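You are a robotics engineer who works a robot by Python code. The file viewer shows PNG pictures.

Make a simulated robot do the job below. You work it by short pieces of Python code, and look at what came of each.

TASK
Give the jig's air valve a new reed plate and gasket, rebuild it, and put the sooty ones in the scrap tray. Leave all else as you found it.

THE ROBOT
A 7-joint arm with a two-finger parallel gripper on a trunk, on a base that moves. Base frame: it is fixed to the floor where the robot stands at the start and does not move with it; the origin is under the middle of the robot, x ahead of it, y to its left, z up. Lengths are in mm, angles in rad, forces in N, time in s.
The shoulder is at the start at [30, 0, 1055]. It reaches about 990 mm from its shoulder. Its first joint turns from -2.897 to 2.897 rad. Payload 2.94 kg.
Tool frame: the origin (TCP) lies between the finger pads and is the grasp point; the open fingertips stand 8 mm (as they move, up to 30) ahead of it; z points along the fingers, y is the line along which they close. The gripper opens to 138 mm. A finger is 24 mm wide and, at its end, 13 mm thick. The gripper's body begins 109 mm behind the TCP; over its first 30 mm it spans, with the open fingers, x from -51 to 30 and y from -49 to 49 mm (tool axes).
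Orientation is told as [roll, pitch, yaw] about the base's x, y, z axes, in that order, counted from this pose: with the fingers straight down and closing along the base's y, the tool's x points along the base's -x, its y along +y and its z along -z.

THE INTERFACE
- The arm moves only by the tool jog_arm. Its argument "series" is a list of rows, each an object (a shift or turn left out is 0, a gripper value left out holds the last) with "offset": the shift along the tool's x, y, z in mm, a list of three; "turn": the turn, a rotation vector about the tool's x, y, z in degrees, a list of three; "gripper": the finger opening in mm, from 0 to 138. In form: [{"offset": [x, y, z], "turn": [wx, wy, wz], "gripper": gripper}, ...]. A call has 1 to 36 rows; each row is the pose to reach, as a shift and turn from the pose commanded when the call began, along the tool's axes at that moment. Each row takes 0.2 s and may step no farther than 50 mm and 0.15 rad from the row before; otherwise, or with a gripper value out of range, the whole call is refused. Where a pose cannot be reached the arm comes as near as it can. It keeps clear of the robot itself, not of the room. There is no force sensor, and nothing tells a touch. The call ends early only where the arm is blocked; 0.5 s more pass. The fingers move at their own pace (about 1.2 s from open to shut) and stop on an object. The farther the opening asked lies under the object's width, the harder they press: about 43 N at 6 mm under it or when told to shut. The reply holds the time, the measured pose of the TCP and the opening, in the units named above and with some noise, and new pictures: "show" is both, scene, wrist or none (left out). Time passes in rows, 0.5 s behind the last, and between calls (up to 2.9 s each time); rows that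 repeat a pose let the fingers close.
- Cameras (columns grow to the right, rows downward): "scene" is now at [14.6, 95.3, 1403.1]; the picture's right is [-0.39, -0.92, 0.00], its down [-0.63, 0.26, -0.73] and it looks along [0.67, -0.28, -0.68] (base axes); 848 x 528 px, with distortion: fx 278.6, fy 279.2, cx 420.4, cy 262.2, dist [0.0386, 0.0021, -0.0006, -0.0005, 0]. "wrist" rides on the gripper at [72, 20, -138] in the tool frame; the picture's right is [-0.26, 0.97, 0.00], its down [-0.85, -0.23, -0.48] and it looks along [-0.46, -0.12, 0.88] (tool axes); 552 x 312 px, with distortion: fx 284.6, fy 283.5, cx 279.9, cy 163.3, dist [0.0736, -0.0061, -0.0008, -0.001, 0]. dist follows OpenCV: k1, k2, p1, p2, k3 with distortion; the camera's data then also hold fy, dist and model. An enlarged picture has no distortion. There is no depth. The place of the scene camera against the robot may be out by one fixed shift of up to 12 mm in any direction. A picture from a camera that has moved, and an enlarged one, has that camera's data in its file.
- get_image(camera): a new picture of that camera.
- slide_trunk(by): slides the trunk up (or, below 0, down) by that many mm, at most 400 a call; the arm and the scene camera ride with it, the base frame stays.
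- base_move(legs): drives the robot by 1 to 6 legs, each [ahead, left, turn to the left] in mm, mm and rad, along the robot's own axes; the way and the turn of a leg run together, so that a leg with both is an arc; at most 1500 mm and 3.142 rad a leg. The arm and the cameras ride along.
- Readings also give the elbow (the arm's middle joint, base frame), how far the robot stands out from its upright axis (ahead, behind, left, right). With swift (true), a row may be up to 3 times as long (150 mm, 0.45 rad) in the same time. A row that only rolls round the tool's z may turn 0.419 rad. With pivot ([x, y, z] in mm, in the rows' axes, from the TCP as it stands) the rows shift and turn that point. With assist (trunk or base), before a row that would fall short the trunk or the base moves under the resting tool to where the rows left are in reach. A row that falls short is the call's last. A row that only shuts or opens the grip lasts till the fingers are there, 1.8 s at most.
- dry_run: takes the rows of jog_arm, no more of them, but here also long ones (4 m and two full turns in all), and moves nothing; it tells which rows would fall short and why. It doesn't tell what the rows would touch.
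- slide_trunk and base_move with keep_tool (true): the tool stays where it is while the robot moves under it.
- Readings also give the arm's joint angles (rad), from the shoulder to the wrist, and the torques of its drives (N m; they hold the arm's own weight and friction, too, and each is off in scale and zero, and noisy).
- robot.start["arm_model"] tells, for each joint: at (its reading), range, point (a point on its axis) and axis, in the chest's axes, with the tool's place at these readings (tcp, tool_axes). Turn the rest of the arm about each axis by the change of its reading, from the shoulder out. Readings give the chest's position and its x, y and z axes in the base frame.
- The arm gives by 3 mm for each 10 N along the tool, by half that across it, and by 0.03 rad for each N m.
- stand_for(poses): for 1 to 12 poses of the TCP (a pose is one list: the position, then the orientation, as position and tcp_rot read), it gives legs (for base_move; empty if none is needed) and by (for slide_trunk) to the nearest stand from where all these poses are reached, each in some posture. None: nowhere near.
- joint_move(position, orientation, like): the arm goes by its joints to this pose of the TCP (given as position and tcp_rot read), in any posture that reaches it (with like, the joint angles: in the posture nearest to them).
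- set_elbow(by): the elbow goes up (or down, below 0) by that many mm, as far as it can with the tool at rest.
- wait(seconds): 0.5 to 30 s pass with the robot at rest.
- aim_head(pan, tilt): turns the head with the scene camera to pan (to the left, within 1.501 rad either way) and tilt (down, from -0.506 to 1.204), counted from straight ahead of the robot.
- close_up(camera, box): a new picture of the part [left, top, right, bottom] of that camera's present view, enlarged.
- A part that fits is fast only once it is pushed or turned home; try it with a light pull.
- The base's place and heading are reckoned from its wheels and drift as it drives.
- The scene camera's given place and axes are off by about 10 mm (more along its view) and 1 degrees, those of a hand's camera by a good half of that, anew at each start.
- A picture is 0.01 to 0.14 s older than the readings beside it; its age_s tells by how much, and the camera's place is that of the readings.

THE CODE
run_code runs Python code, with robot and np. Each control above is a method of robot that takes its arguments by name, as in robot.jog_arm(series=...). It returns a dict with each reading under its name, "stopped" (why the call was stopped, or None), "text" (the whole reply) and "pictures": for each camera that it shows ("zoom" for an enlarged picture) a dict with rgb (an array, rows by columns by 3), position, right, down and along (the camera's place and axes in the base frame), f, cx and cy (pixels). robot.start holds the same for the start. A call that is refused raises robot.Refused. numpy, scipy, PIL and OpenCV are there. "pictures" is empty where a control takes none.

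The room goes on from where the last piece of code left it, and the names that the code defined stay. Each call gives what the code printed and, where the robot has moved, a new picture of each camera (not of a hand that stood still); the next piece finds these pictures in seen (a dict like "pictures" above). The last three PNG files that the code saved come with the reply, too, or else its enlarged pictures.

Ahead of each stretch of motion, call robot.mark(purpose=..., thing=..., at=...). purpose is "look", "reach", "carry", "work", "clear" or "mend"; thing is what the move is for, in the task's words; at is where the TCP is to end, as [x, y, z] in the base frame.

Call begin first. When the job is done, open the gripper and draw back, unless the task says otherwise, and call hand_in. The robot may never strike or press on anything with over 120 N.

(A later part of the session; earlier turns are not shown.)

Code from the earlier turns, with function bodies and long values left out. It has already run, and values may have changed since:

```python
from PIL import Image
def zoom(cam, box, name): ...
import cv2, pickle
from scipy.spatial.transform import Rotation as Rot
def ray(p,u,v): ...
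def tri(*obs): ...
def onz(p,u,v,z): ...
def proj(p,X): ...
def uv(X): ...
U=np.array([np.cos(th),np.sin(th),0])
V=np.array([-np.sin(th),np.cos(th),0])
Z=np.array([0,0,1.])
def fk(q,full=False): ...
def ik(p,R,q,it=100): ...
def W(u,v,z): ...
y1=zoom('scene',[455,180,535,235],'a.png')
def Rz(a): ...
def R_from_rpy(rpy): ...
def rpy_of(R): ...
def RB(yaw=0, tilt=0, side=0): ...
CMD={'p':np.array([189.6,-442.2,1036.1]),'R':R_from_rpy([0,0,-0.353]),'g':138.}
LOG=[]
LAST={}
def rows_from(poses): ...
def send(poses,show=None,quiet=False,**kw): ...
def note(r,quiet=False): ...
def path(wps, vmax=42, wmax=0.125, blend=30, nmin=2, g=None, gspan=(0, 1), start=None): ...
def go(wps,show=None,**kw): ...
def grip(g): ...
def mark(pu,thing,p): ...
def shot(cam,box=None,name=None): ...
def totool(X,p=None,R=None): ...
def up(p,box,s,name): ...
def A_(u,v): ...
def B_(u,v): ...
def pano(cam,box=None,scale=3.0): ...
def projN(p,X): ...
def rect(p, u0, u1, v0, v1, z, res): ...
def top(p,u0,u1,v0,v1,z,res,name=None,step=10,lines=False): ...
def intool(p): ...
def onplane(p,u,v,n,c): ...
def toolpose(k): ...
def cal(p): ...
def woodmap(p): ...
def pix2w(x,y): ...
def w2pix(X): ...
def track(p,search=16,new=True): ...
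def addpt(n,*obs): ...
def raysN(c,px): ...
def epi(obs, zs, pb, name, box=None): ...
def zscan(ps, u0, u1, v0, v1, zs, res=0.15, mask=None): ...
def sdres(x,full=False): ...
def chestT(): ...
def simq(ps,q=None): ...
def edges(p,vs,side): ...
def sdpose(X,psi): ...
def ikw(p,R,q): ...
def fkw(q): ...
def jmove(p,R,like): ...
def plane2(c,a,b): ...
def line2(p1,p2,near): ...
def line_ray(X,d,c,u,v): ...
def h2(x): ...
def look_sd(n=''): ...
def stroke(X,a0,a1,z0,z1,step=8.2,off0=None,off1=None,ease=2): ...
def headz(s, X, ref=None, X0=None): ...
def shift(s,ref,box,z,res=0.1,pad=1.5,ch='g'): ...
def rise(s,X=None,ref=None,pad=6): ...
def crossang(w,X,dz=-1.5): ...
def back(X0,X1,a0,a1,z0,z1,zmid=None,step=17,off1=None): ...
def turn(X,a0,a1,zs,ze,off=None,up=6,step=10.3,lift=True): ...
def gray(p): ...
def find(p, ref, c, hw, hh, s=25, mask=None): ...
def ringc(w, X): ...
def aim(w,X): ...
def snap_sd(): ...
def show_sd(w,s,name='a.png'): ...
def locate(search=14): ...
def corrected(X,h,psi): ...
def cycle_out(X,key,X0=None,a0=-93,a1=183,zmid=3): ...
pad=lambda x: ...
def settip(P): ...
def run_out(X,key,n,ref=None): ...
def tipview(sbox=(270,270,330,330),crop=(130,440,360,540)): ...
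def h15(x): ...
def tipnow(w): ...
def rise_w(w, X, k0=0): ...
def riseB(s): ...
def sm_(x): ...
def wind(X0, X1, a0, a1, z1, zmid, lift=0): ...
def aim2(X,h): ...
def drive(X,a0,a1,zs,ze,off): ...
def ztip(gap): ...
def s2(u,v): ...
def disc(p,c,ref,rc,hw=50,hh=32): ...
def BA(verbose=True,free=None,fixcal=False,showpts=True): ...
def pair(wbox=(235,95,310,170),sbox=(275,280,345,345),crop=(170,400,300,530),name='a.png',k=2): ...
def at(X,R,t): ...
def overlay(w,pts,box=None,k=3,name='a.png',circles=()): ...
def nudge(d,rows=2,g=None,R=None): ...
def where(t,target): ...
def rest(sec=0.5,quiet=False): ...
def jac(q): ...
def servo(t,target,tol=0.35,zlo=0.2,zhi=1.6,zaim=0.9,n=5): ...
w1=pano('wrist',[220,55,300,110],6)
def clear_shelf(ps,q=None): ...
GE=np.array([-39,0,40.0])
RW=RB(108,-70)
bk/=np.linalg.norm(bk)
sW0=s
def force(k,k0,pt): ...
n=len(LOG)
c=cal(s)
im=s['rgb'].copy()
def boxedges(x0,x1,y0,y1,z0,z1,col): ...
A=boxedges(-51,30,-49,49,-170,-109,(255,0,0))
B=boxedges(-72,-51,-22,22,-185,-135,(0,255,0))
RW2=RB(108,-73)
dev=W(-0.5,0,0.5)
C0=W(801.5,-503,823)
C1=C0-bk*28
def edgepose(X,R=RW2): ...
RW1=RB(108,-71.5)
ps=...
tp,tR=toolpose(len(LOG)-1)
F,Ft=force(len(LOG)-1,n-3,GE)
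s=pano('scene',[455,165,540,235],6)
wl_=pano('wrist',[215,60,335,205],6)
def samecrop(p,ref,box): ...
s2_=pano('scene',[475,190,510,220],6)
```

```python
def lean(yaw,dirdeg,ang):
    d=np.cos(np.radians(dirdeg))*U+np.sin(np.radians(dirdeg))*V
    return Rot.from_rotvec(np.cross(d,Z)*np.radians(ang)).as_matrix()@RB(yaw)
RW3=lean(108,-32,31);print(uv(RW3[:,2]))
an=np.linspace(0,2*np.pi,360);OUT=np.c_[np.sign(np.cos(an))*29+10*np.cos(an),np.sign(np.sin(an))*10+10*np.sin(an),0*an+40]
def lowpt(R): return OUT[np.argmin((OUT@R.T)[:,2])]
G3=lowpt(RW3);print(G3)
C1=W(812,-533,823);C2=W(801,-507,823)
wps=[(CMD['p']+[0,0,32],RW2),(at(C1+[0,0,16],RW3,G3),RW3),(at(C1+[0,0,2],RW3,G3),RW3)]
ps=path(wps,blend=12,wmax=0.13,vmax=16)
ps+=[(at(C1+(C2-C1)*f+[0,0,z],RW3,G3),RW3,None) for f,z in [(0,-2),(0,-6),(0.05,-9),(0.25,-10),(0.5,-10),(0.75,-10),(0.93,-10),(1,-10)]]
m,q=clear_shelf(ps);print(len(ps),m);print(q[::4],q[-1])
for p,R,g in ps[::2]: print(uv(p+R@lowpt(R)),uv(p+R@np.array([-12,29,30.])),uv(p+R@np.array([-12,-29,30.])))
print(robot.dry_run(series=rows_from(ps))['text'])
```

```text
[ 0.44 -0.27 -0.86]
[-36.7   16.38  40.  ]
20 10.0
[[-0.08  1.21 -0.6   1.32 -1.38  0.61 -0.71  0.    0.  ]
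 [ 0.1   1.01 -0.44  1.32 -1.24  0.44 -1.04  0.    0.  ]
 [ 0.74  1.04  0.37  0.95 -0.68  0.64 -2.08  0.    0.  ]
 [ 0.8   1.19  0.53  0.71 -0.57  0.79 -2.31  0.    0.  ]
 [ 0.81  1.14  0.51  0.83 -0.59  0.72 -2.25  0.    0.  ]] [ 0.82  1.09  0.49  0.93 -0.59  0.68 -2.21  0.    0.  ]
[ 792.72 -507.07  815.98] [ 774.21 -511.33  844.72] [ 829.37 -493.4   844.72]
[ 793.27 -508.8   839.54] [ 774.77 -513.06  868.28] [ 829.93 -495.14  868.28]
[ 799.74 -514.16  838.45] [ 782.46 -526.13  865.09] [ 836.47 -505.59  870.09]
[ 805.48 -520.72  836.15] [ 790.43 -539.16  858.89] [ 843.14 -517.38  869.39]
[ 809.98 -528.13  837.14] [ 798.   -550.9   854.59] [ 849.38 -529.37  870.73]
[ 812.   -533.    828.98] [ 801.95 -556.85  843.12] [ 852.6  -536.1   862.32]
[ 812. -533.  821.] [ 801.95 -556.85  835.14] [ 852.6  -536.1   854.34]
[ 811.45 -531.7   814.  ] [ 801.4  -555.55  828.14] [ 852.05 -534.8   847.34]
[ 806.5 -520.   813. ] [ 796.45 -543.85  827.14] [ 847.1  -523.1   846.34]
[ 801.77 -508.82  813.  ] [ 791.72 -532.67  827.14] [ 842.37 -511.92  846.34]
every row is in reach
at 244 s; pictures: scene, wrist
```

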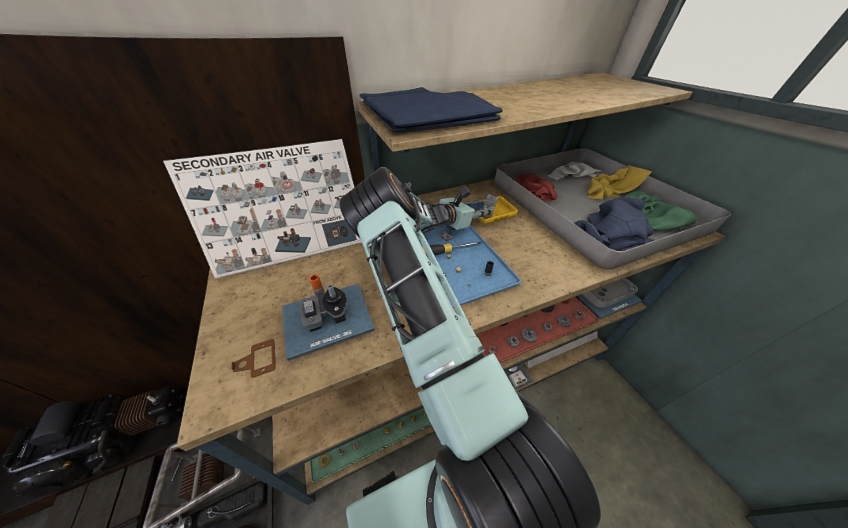

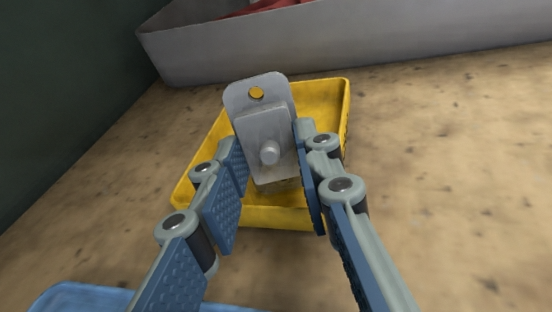

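```python
RW3=lean(108,-36,35);G3=lowpt(RW3)
C1=W(806,-530,823);C2=W(797,-505,823)
wps=[(CMD['p']+[0,0,30],RW2),(at(C1+[0,0,16],RW3,G3),RW3),(at(C1+[0,0,2],RW3,G3),RW3)]
ps=path(wps,blend=12,wmax=0.1,vmax=16)
ps+=[(at(C1+(C2-C1)*f+[0,0,z],RW3,G3),RW3,None) for f,z in [(0,-2),(0,-6),(0.05,-9),(0.25,-10),(0.5,-10),(0.75,-10),(0.93,-10),(1,-10)]]
m,q=clear_shelf(ps);print(len(ps),m,q[:,3].min(),np.abs(np.diff(q[:,:7],axis=0)).max())
assert m>15
mark('work','sooty gasket',ps[-1][0])
r=send(ps);LOG[-1]['load']=8
locate(20);tp,tR=toolpose(len(LOG)-1);print('edge',uv(tp+tR@G3))
s=pano('scene',[455,165,540,235],6);Image.fromarray(cv2.resize(s['rgb'][130:430,250:570],None,fx=2.2,fy=2.2,interpolation=cv2.INTER_CUBIC)).save('a.png')
wl2=pano('wrist',[215,60,335,205],6);Image.fromarray(wl2['rgb']).save('b.png')
```

```text
22 22.4 0.95089444078877 0.21063258606846413
t 248.5 cmd [ 799.2  -517.76  868.33] err [ 0.81 -3.56  9.77] rot err [-0.63 -0.6   0.01] gap 31.9 
  q [ 0.81  0.99  0.43  1.12 -0.68  0.52 -2.06] tq [ -1.69 -12.17   2.61  -0.83   0.49   1.17  -0.05] elbow [ 370.59 -292.21 1225.3 ] trunk [-275.0, 179.0]
edge [ 797.71 -508.14  822.74]
at 249 s; pictures: scene, wrist, a.png, b.png
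```

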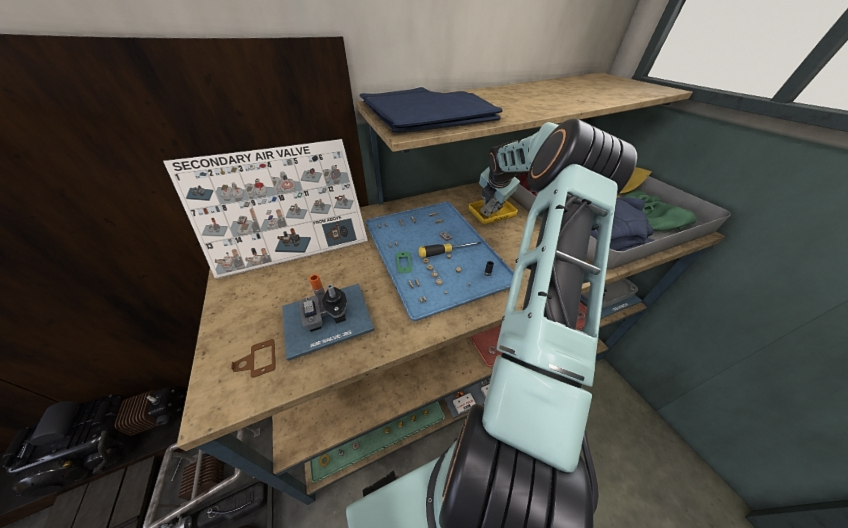

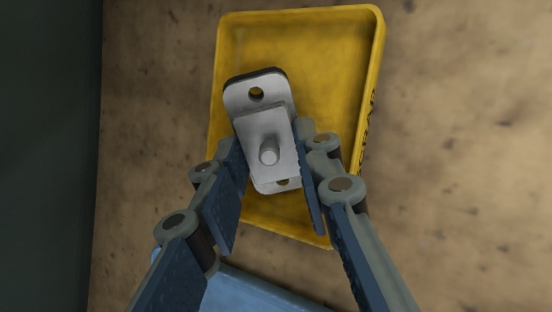

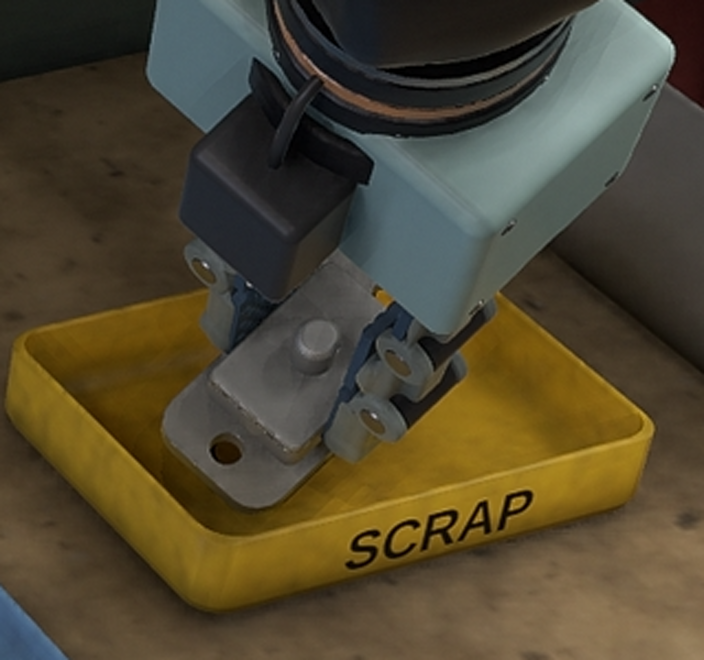

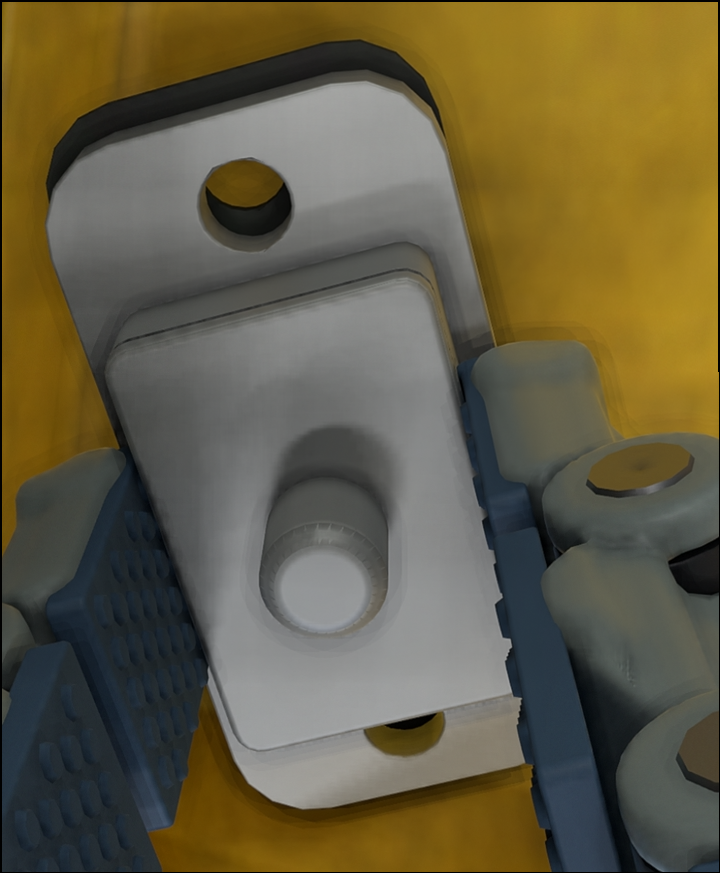

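```python
r=go([(CMD['p']+[0,0,17],RW3)],vmax=8)
wl3=pano('wrist',[215,60,335,205],6);Image.fromarray(cv2.resize(wl3['rgb'],None,fx=.7,fy=.7,interpolation=cv2.INTER_AREA)).save('b.png')
```

```text
t 249.8 cmd [ 799.2  -517.76  885.33] err [-2.07 -0.36  0.97] rot err [ 0.13 -0.1  -0.03] gap 31.9 
  q [ 0.82  0.98  0.44  1.12 -0.67  0.55 -2.08] tq [ -0.33 -22.16   3.3   -6.88  -0.39  -0.85   0.1 ] elbow [ 369.63 -292.78 1230.  ] trunk [-275.0, 179.0]
at 250 s; pictures: scene, wrist, b.png
```

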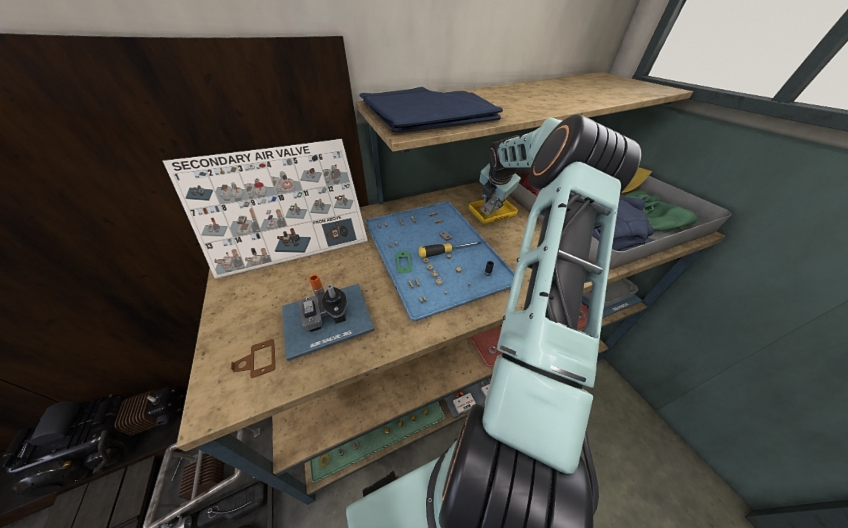

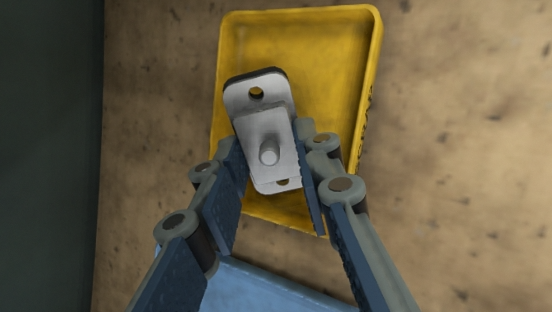

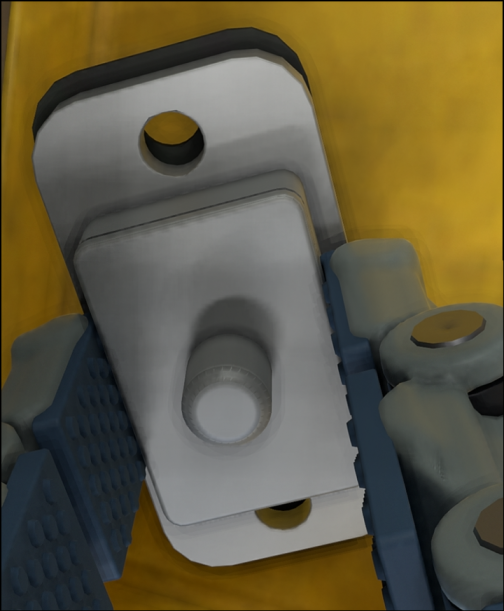

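```python
Pr=locate(14);wr=pano('wrist',[200,0,400,260],3);sr=pano('scene',[455,180,535,235],6)
ims=[top(cal(p),750,880,-620,-460,845,0.3,step=20) for p in (wr,y1)]
Image.fromarray(np.hstack(ims)).save('a.png')
c=intool(wl3);print('gasket end',onz(c,230,76,40),'cover end',onz(c,232,104,39))
```

```text
gasket end [41.64  1.47 40.  ] cover end [39.25  1.   39.  ]
at 250 s; pictures: a.png
```

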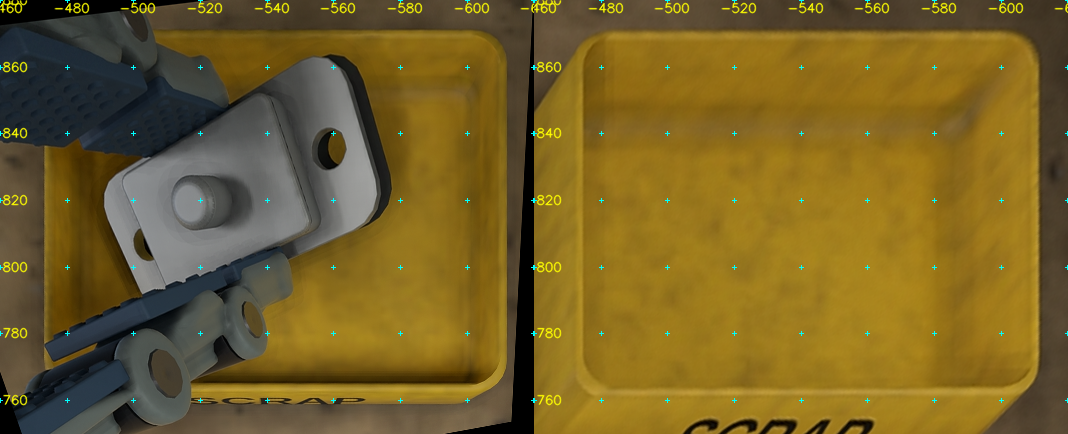

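```python
OUTC=OUT*[1,1,39/40.]
def lowc(R): return OUTC[np.argmin((OUTC@R.T)[:,2])]
for yaw in (135,150,165):
    R4=lean(yaw,0,45);G4=lowc(R4);X=W(763.2,-525,844.5)
    ps=path([(CMD['p']+[0,0,28],RW3),(at(X+[0,0,22],R4,G4),R4),(at(X+[0,0,3],R4,G4),R4)],blend=15,wmax=0.1,vmax=20)
    m,q=clear_shelf(ps);print(yaw,len(ps),m,G4,q[-1],np.abs(np.diff(q[:,:7],axis=0)).max(),min(uv(p+R@lowpt(R))[2] for p,R,g in ps[3:]))
Image.fromarray(np.zeros((8,8,3),np.uint8)).save('a.png')
```

```text
135 10 24.6 [-36.12  17.02  39.  ] [ 1.31  1.2   1.05  1.14 -0.54  0.59 -2.99  0.    0.  ] 0.16935400448970794 846.7928932188134
150 12 25.5 [-37.7   14.94  39.  ] [ 1.38  1.37  1.37  1.17 -1.03  0.72 -3.    0.    0.  ] 0.3304844866892056 846.7928932188134
165 14 26.5 [-38.68  12.51  39.  ] [ 1.38  1.66  1.82  1.2  -1.57  1.01 -3.    0.03  0.12] 0.3785559784883379 846.7928932188133
at 250 s; pictures: a.png
```

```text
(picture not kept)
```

```python
R4=lean(128,0,45);G4=lowc(R4);XR=W(763.4,-520,844.5)
ps=path([(CMD['p']+[0,0,32],RW3),(at(XR+[0,0,24],R4,G4),R4),(at(XR+W(1,0,3),R4,G4),R4)],blend=14,wmax=0.1,vmax=18)
m,q=clear_shelf(ps);print(len(ps),m,G4,q[-1])
for p,R,g in ps: print(uv(p+R@lowpt(R)),end=' ')
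mark('work','sooty gasket',at(XR,R4,G4))
r=send(ps)
E=where(G4,XR)
wr=pano('wrist',[180,40,400,290],3);sr=pano('scene',[455,170,535,235],6)
im=overlay(wr,[W(763.5,v,844.5) for v in range(-600,-480,4)]+[E],k=1,name=None);im2=overlay(sr,[W(763.5,v,844.5) for v in range(-600,-480,8)]+[E],box=(250,150,560,420),k=2,name=None)
Image.fromarray(im).save('a.png');Image.fromarray(im2).save('b.png')
```

```text
10 19.6 [-35.21  17.84  39.  ] [ 1.31  1.18  1.02  1.15 -0.5   0.58 -2.89  0.    0.  ]
[ 797.   -505.    834.37] [ 797.   -505.    847.46] [ 795.14 -505.94  857.19] [ 789.94 -508.47  862.64] [ 782.56 -512.05  864.33] [ 775.99 -515.04  865.5 ] [ 768.26 -518.56  865.42] [ 764.84 -519.8   860.67] [ 764.9  -520.    851.15] [ 765.11 -520.    846.79] t 252.1 cmd [ 762.09 -536.76  900.34] err [-0.34 -1.31  1.56] rot err [ 0.1  -0.12 -0.16] gap 31.9 
  q [ 1.32  1.2   1.07  1.16 -0.58  0.59 -2.84] tq [  0.04 -20.09   8.23  -3.73   0.29  -0.99   0.03] elbow [ 256.72 -394.52 1167.9 ] trunk [-275.0, 179.0]
  off target [0.28 0.09 3.94]
at 252 s; pictures: scene, wrist, a.png, b.png
```

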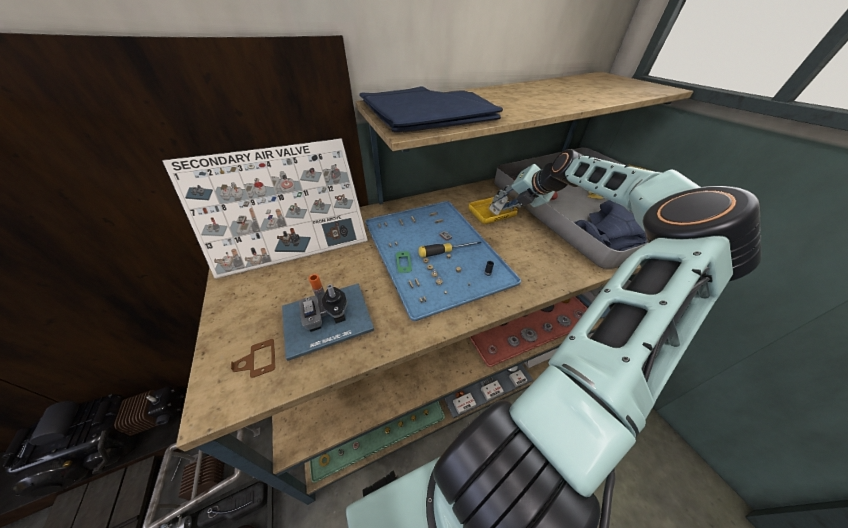

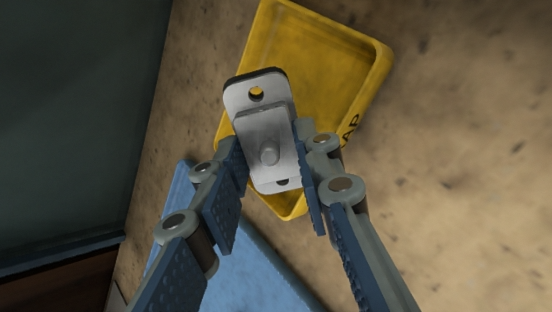

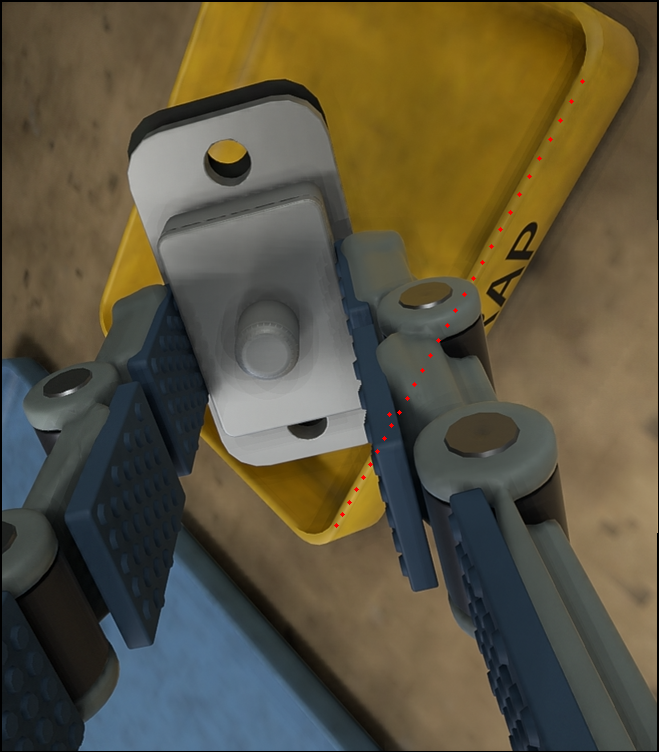

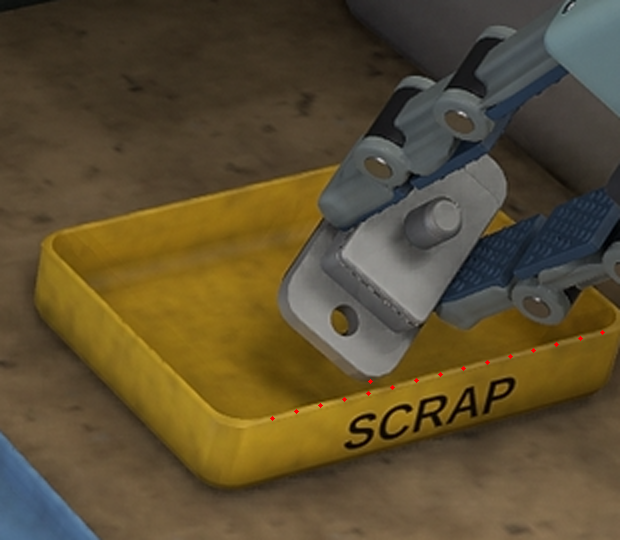

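```python
import inspect
print(CMD)
print(LAST['text'] if isinstance(LAST,dict) and 'text' in LAST else LAST)
from PIL import Image
w=robot.get_image(camera='wrist')['pictures']['wrist']
Image.fromarray(w['rgb']).save('w.png')
s=robot.get_image(camera='scene')['pictures']['scene']
Image.fromarray(s['rgb']).save('s.png')
```

```text
{'p': array([ 529.88, -766.89,  900.34]), 'R': array([[ 0.14, -0.74,  0.66],
       [-0.89, -0.39, -0.24],
       [ 0.44, -0.56, -0.71]]), 'g': 22}
t: 252.1
position: [529.1, -768.0, 901.9]
tcp_rot: [-0.67, 0.449, 1.719]
finger_gap: 31.9
joint angles: [1.325, 1.204, 1.075, 1.155, -0.583, 0.592, -2.843]
joint torques: [0.04, -20.09, 8.23, -3.73, 0.29, -0.99, 0.03]
elbow: [104.7, -458.9, 1167.9]
joints allow a turn about the tool's z of: [6.283, -0.349]
trunk travel left (down, up): [-275.0, 179.0]
robot x, y, heading: [82.5, -108.5, -0.355]
stands out: [690.0, 283.0, 283.0, 557.0]
chest position: [82.4, -105.9, 1053.1]
chest axes: [[0.9381, -0.3463, -0.0001], [0.3463, 0.9381, 0.0001], [0.0001, -0.0001, 1.0]]
head pan, tilt: [-0.396, 0.752]
at 252 s; pictures: w.png, s.png
```

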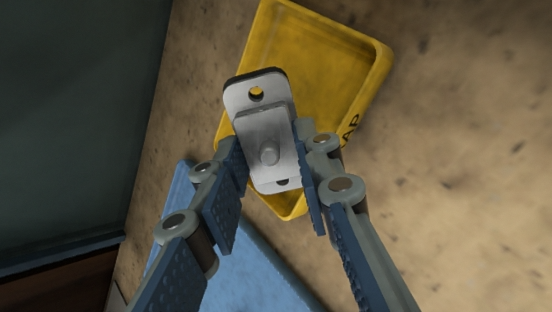

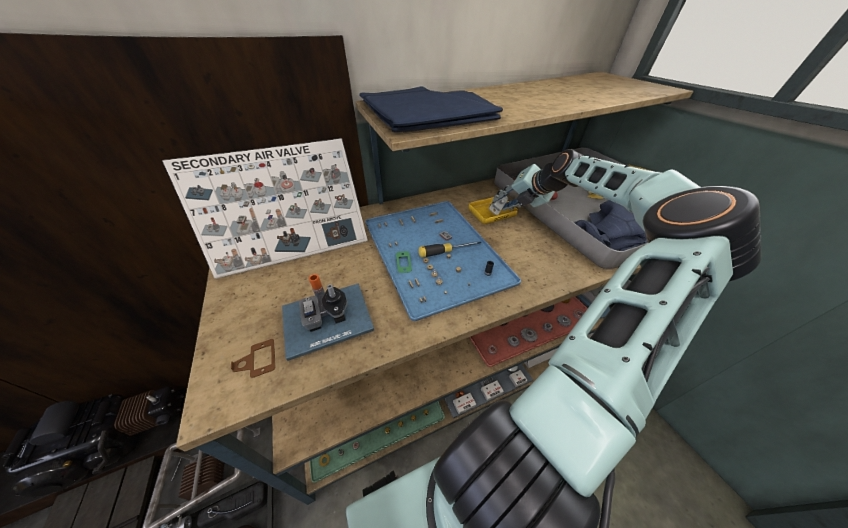

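```python
pair(wbox=(200,40,340,220),sbox=(460,170,560,240),crop=None) if False else None
a=shot('wrist',(190,40,370,230),'a.png')
b=shot('scene',(460,170,560,240),'b.png')
```

```text
at 252 s; pictures: a.png, b.png
```

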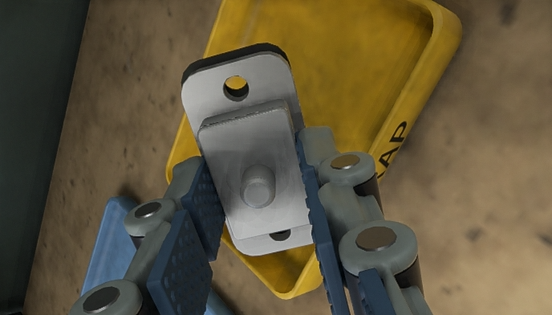

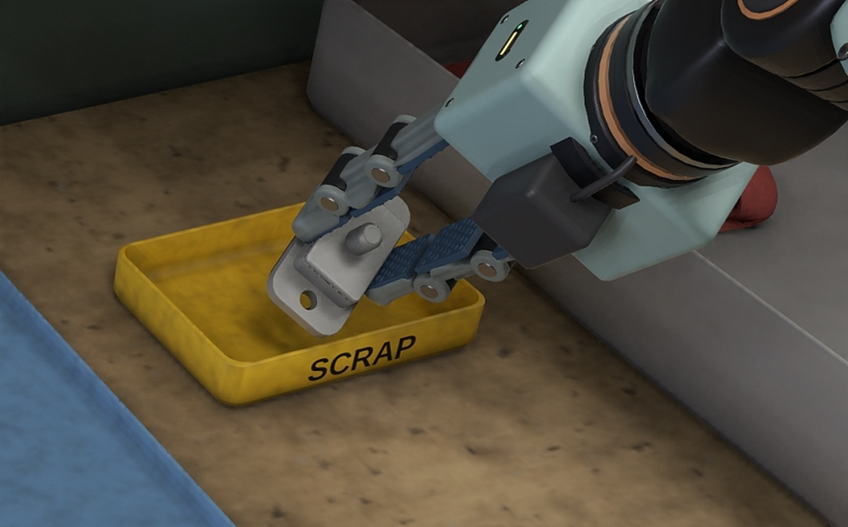

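```python
k0=len(LOG)-1
p0=CMD['p'].copy();R4=CMD['R'].copy()
sl=W(-0.7071,0,-0.7071)-W(0,0,0);nn=R4[:,2]
pA=p0+np.array([0,0,-9.5]);pB=pA+sl*10+nn*1.5
ps=path([(pA,R4),(pB,R4)],vmax=2.5,blend=1.5)
print(len(ps),clear_shelf(ps)[0],np.round(simq(ps)[-1],2))
mark('work','strip the sooty gasket off the cover into the scrap tray',pB)
send(ps)
print(force(len(LOG)-1,k0,np.array([-30,12,39.])))
a=shot('wrist',(190,40,370,230),'a.png')
b=shot('scene',(470,180,540,230),'b.png')
```

```text
10 85.8 [ 1.34  1.22  1.07  1.18 -0.59  0.56 -2.85  0.    0.  ]
t 254.6 cmd [ 756.08 -536.76  882.71] err [-0.72 -1.63 13.69] rot err [-0.06 -1.03 -0.6 ] gap 31.9 
  q [ 1.35  1.22  1.08  1.18 -0.58  0.56 -2.85] tq [ -0.99 -10.96   0.19   0.77  -1.07   1.77  -0.13] elbow [ 250.67 -398.35 1166.6 ] trunk [-275.0, 179.0]
(array([-0.52, -0.37, 16.92]), array([  7.68,  -9.08, -12.05]))
at 255 s; pictures: scene, wrist, a.png, b.png
```

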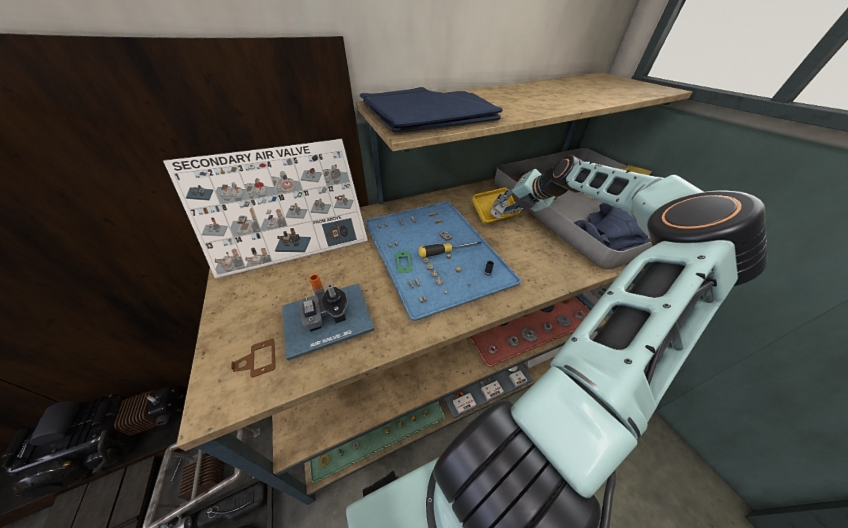

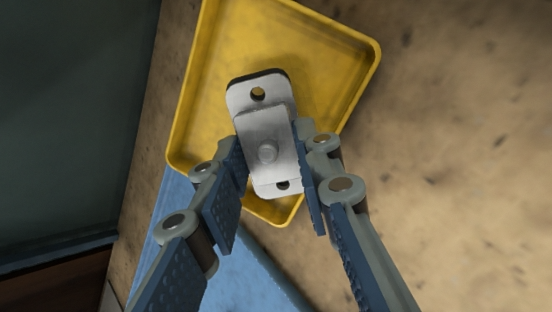

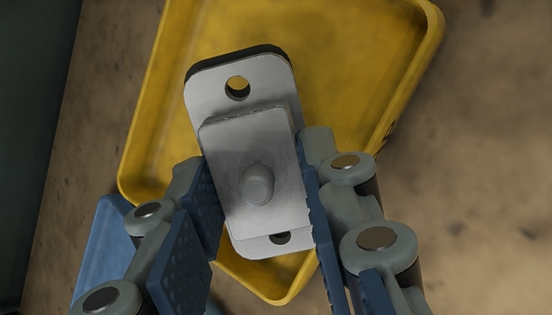

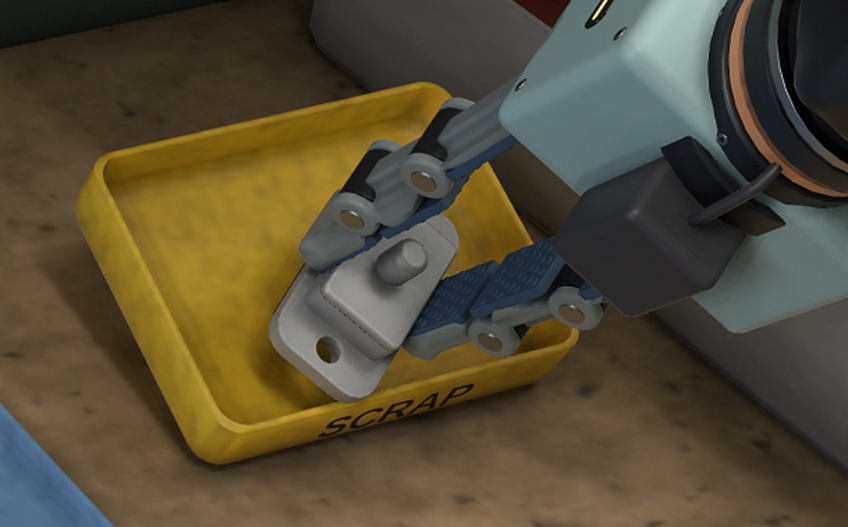

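```python
d=lambda u,v,z: u*U+v*V+z*Z
ps=path([(p0+d(-5.5,0,-10),R4),(p0+d(0,0,-8),R4),(p0+d(0.5,0,-3),R4),(p0+d(0,0,8),R4)],vmax=3,blend=1.5)
print(len(ps))
mark('mend','let the scrap tray back down flat',ps[-1][0])
send(ps)
print(force(len(LOG)-1,k0,np.array([-30,12,39.])))
a=shot('wrist',(190,40,370,230),'a.png')
b=shot('scene',(470,180,540,230),'b.png')
```

```text
12
t 257.8 cmd [ 762.09 -536.76  908.34] err [-0.73 -1.13  0.36] rot err [-0.03 -0.04 -0.27] gap 31.9 
  q [ 1.33  1.19  1.08  1.15 -0.58  0.6  -2.84] tq [  0.28 -19.93   8.82  -4.15   0.47  -0.92  -0.04] elbow [ 253.35 -394.06 1172.7 ] trunk [-275.0, 179.0]
(array([ 0.53, -0.43, -0.96]), array([0.04, 0.31, 1.14]))
at 258 s; pictures: scene, wrist, a.png, b.png
```

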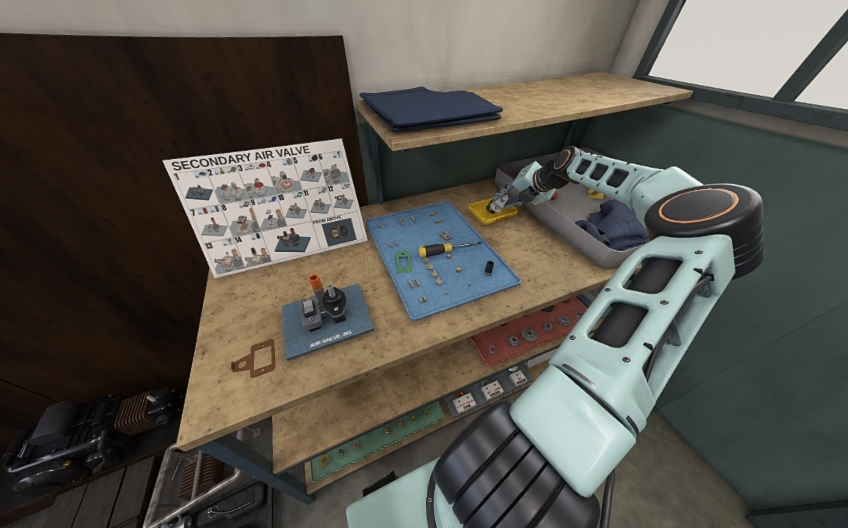

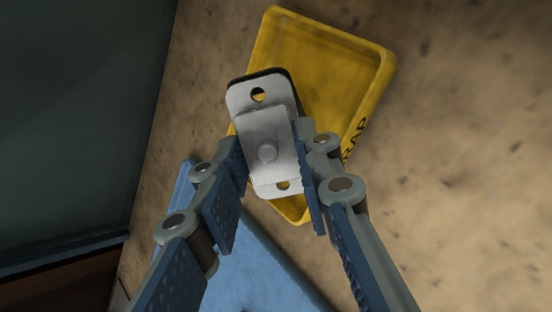

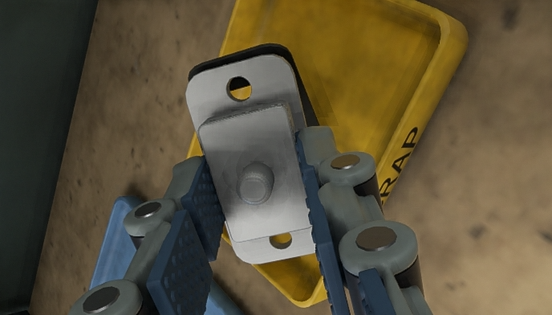

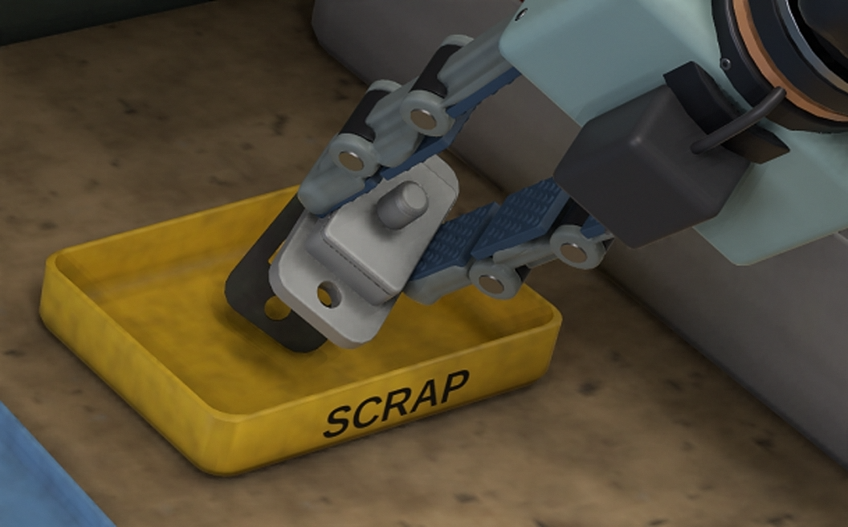

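```python
a=shot('wrist',(215,55,307,107),'a.png')
w=pano('wrist',[215,55,320,210],6);Image.fromarray(w['rgb']).save('c.png')
b=shot('scene',(485,188,525,218),'b.png')
```

```text
at 258 s; pictures: a.png, c.png, b.png
```

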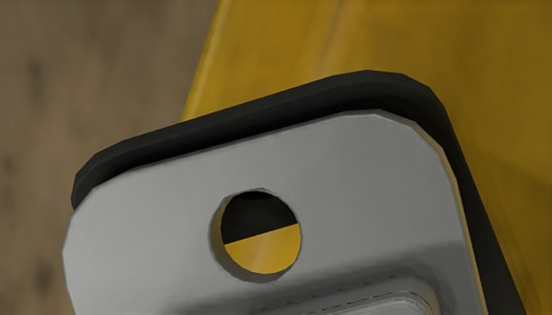

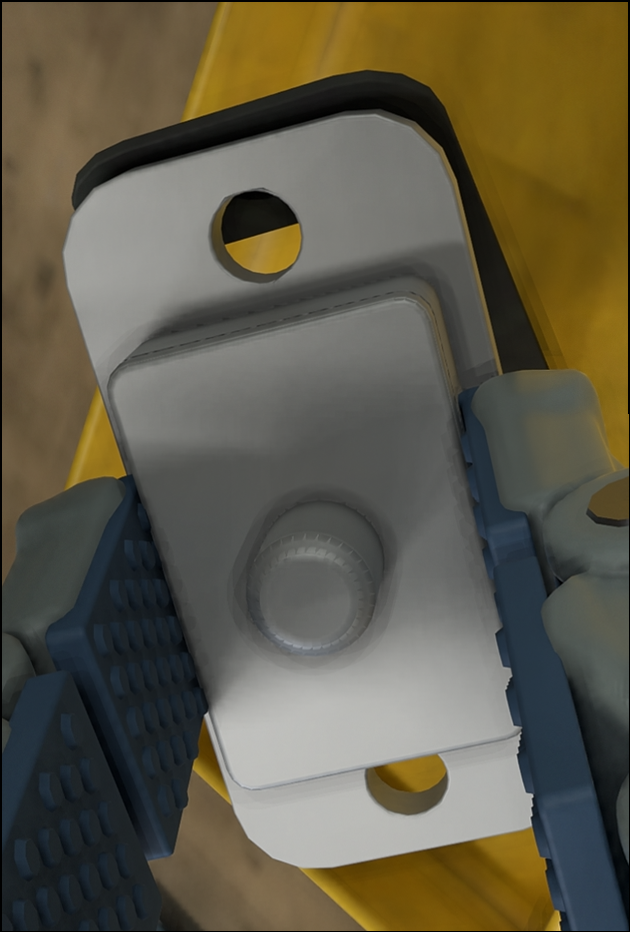

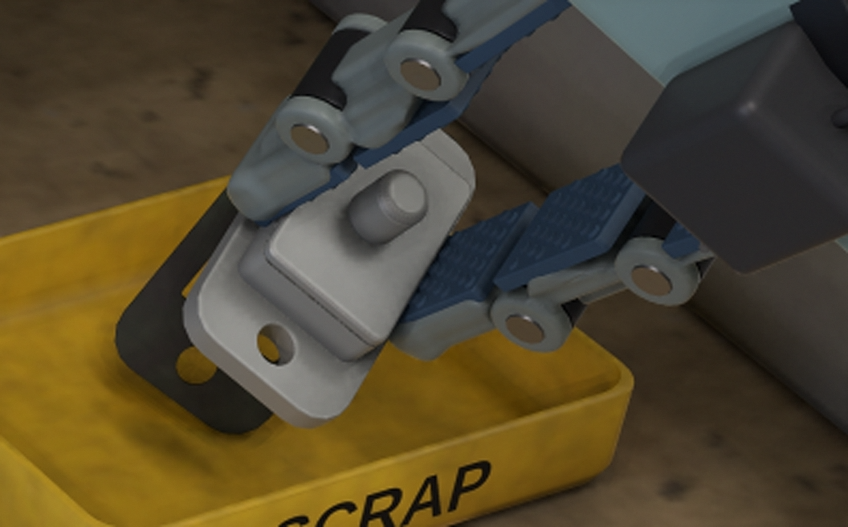

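```python
P=locate(8);tp,tR=toolpose(len(LOG)-1);print(uv(tp))
cb=cal(b)
Xh=tp+tR@np.array([-30,0,34.]);print('cover hole proj',projN(cb,Xh))
dpx=np.array([276,345])-projN(cb,Xh);print(dpx)
H=tp+tR@np.array([39,0,39.7])
def sph(px,H,r):
    o,dd=ray(cb,px[0]-dpx[0],px[1]-dpx[1]);bq=dd@(o-H);c=(o-H)@(o-H)-r*r;disc=bq*bq-c
    return [o+dd*(-bq+s*np.sqrt(max(disc,0))) for s in (-1,1)]
for X in sph((196,365),H,66.6): print('hole',uv(X),tR.T@(X-tp))
for X in sph((238,433),H,np.hypot(73,17)): print('low corner',uv(X),tR.T@(X-tp))
for X in sph((118,345),H,np.hypot(73,17)): print('other corner',uv(X),tR.T@(X-tp))
s=pano('scene',[465,185,530,230],6)
top(cal(s),740,890,-630,-450,844.5,0.25,'a.png')
```

```text
[ 760.49 -537.36  908.46]
cover hole proj [261.47 348.85]
[14.53 -3.85]
hole [ 803.15 -519.99  845.95] [-22.51   0.37  74.31]
hole [ 803.15 -519.99  845.95] [-22.51   0.37  74.31]
low corner [ 790.24 -524.35  835.53] [-29.18  16.07  72.55]
low corner [ 790.24 -524.35  835.53] [-29.18  16.07  72.55]
other corner [ 813.97 -506.95  847.72] [-27.36 -14.67  80.68]
other corner [ 813.97 -506.95  847.72] [-27.36 -14.67  80.68]
at 258 s; pictures: a.png
```

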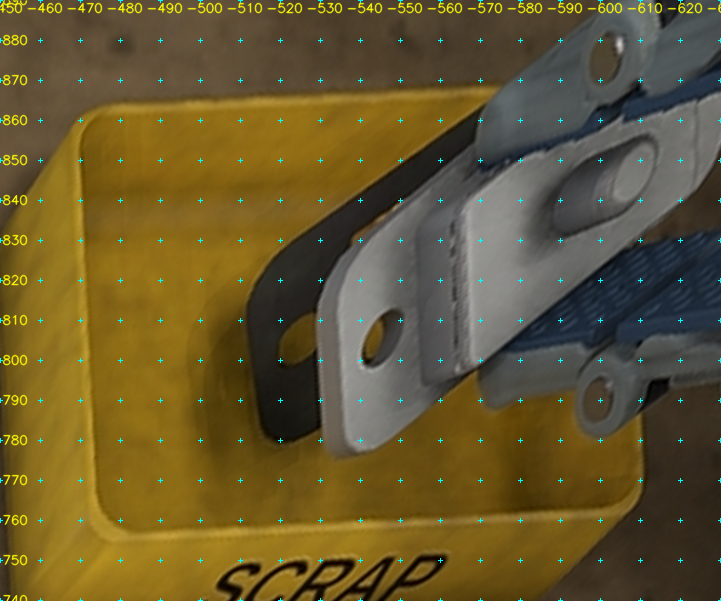

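```python
from scipy.optimize import least_squares
wt=intool(w)
def outline(a=39,b=20,r=8,n=12):
    pts=[]
    for cx,cy,a0 in((a-r,b-r,0),(-a+r,b-r,90),(-a+r,-b+r,180),(a-r,-b+r,270)):
        for t in np.radians(np.linspace(a0,a0+90,n)): pts.append((cx+r*np.cos(t),cy+r*np.sin(t),0))
    pts=np.array(pts);out=[]
    for i in range(len(pts)):
        A,B=pts[i],pts[(i+1)%len(pts)];m=max(1,int(np.linalg.norm(B-A)/0.2))
        out+= [A+(B-A)*k/m for k in range(m)]
    return np.array(out)
OL=outline()
wpts=np.array([(105,150),(230,111),(360,72),(73,195),(415,78),(445,110),(500,250),(550,370)])
spts=np.array([(238,433),(118,345),(140,385),(200,424),(140,290),(180,238),(222,190),(268,420)])-dpx
def res(x):
    R=Rot.from_rotvec(x[3:]).as_matrix();X=OL@R.T+x[:3]
    pw=projN(wt,X);ps_=projN(cb,tp+X@tR.T)
    r1=[np.min(np.linalg.norm(pw-q,axis=1))/9 for q in wpts];r2=[np.min(np.linalg.norm(ps_-q,axis=1))/5 for q in spts]
    h=(projN(cb,tp+tR@(R@np.array([-30,0,0])+x[:3]))-(np.array([196,365])-dpx))/5
    return np.r_[r1,r2,h]
for ang in (15,30,50):
    R=Rot.from_rotvec([0,np.radians(ang),0]).as_matrix();c=np.array([41.4,0,39])-R@np.array([39,0,0])
    r=least_squares(res,np.r_[c,0,np.radians(ang),0],diff_step=1e-3,x_scale=[1,1,1,.02,.02,.02])
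    x=r.x;R=Rot.from_rotvec(x[3:]).as_matrix();X=(OL@R.T+x[:3])@tR.T+tp
    print(round(r.cost,2),x[:3],np.degrees(x[3:]),'top end',R@[39,0,0]+x[:3],'low',uv(X[np.argmin(X[:,2])]))
Image.fromarray(b['rgb'][::4,::4]).save('a.png')
```

```text
2.24 [10.47  3.45 73.61] [-3.94 40.84 -4.04] top end [39.88  0.01 48.24] low [ 808.59 -538.04  819.72]
2.24 [10.49  3.46 73.68] [-4.01 40.92 -4.04] top end [39.88  0.01 48.27] low [ 808.66 -538.1   819.67]
2.25 [10.41  3.49 73.64] [-3.85 40.77 -4.19] top end [39.85 -0.02 48.31] low [ 808.52 -538.07  819.65]
at 258 s; pictures: a.png
```

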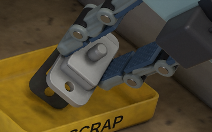

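```python
print(robot.get_image(camera='wrist')['text'][:200])
r=robot.wait(seconds=0.6);print(r['text'][:100])
b=shot('scene',(470,180,540,230),'b.png')
a=shot('wrist',(190,40,370,230),'a.png')
```

```text
taken
t: 258.4
position: [528.8, -767.8, 908.6]
tcp_rot: [-0.668, 0.451, 1.718]
finger_gap: 31.9
joint ang
at 258 s; pictures: scene, wrist, b.png, a.png
```

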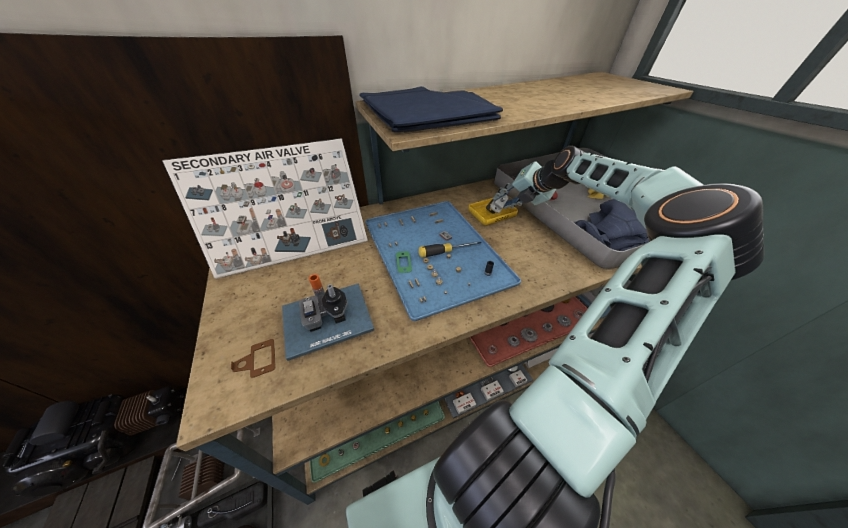

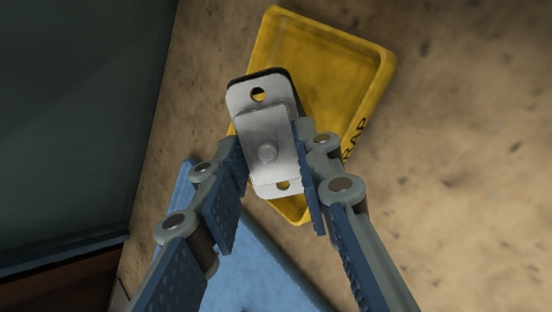

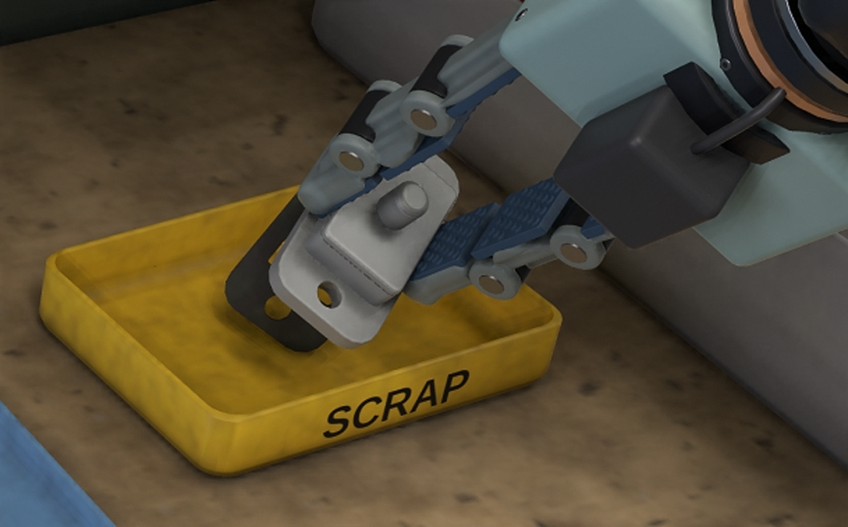

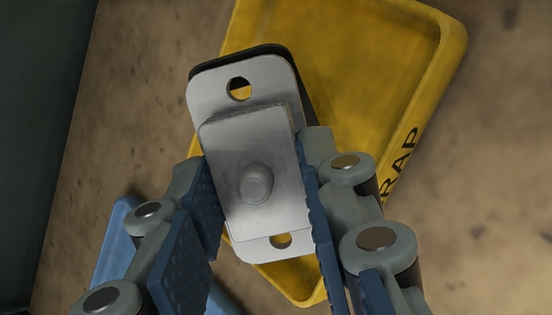

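```python
Ht=np.array([39,0,39.])
for ang in (35,30,27):
    R5=lean(128,0,ang);pe=at(W(806,-555,874),R5,Ht)
    ps=path([(pe,R5)],vmax=5,wmax=0.04)
    m,qs=clear_shelf(ps)
    lc=pe+R5@np.array([-35.2,17.8,39]);print(ang,len(ps),m,np.round(qs[-1],2),uv(lc),uv(pe))
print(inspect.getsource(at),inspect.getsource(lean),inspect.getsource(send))
Image.fromarray(b['rgb'][::4,::4]).save('a.png')
```

```text
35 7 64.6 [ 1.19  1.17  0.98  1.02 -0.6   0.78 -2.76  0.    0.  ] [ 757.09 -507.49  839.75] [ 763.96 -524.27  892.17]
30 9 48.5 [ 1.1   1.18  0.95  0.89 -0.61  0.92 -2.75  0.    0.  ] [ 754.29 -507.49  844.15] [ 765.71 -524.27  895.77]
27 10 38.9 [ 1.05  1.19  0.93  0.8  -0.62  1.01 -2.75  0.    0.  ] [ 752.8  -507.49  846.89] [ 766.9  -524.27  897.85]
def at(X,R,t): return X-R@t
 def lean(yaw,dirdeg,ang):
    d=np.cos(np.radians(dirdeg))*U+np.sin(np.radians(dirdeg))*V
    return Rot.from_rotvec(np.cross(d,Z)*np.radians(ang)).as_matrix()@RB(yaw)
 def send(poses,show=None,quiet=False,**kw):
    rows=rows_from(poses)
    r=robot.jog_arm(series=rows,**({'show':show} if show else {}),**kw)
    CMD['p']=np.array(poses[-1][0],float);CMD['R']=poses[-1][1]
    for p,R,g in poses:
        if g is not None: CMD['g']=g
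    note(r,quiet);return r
at 258 s; pictures: a.png
```

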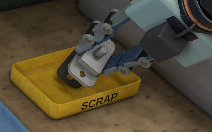

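```python
k0=len(LOG)-1
R5=lean(128,0,27);pe=at(W(806,-555,875.5),R5,Ht)
ps=path([(pe,R5)],vmax=5,wmax=0.04)
mark('work','strip the sooty gasket off the cover into the scrap tray',pe)
send(ps)
print(force(len(LOG)-1,k0,Ht))
b=shot('scene',(470,180,540,230),'b.png')
a=shot('wrist',(190,20,370,230),'a.png')
```

```text
t 260.9 cmd [ 766.9  -524.27  899.35] err [-2.44 -2.36 -0.95] rot err [ 0.09  0.18 -0.01] gap 31.9 
  q [ 1.05  1.19  0.93  0.8  -0.62  1.01 -2.75] tq [ -0.24 -22.41   5.62  -4.95   0.38  -0.63  -0.01] elbow [ 337.61 -353.15 1168.8 ] trunk [-275.0, 179.0]
(array([ 2.01, -0.63, -1.28]), array([ 0.72, -1.09,  2.09]))
at 261 s; pictures: scene, wrist, b.png, a.png
```

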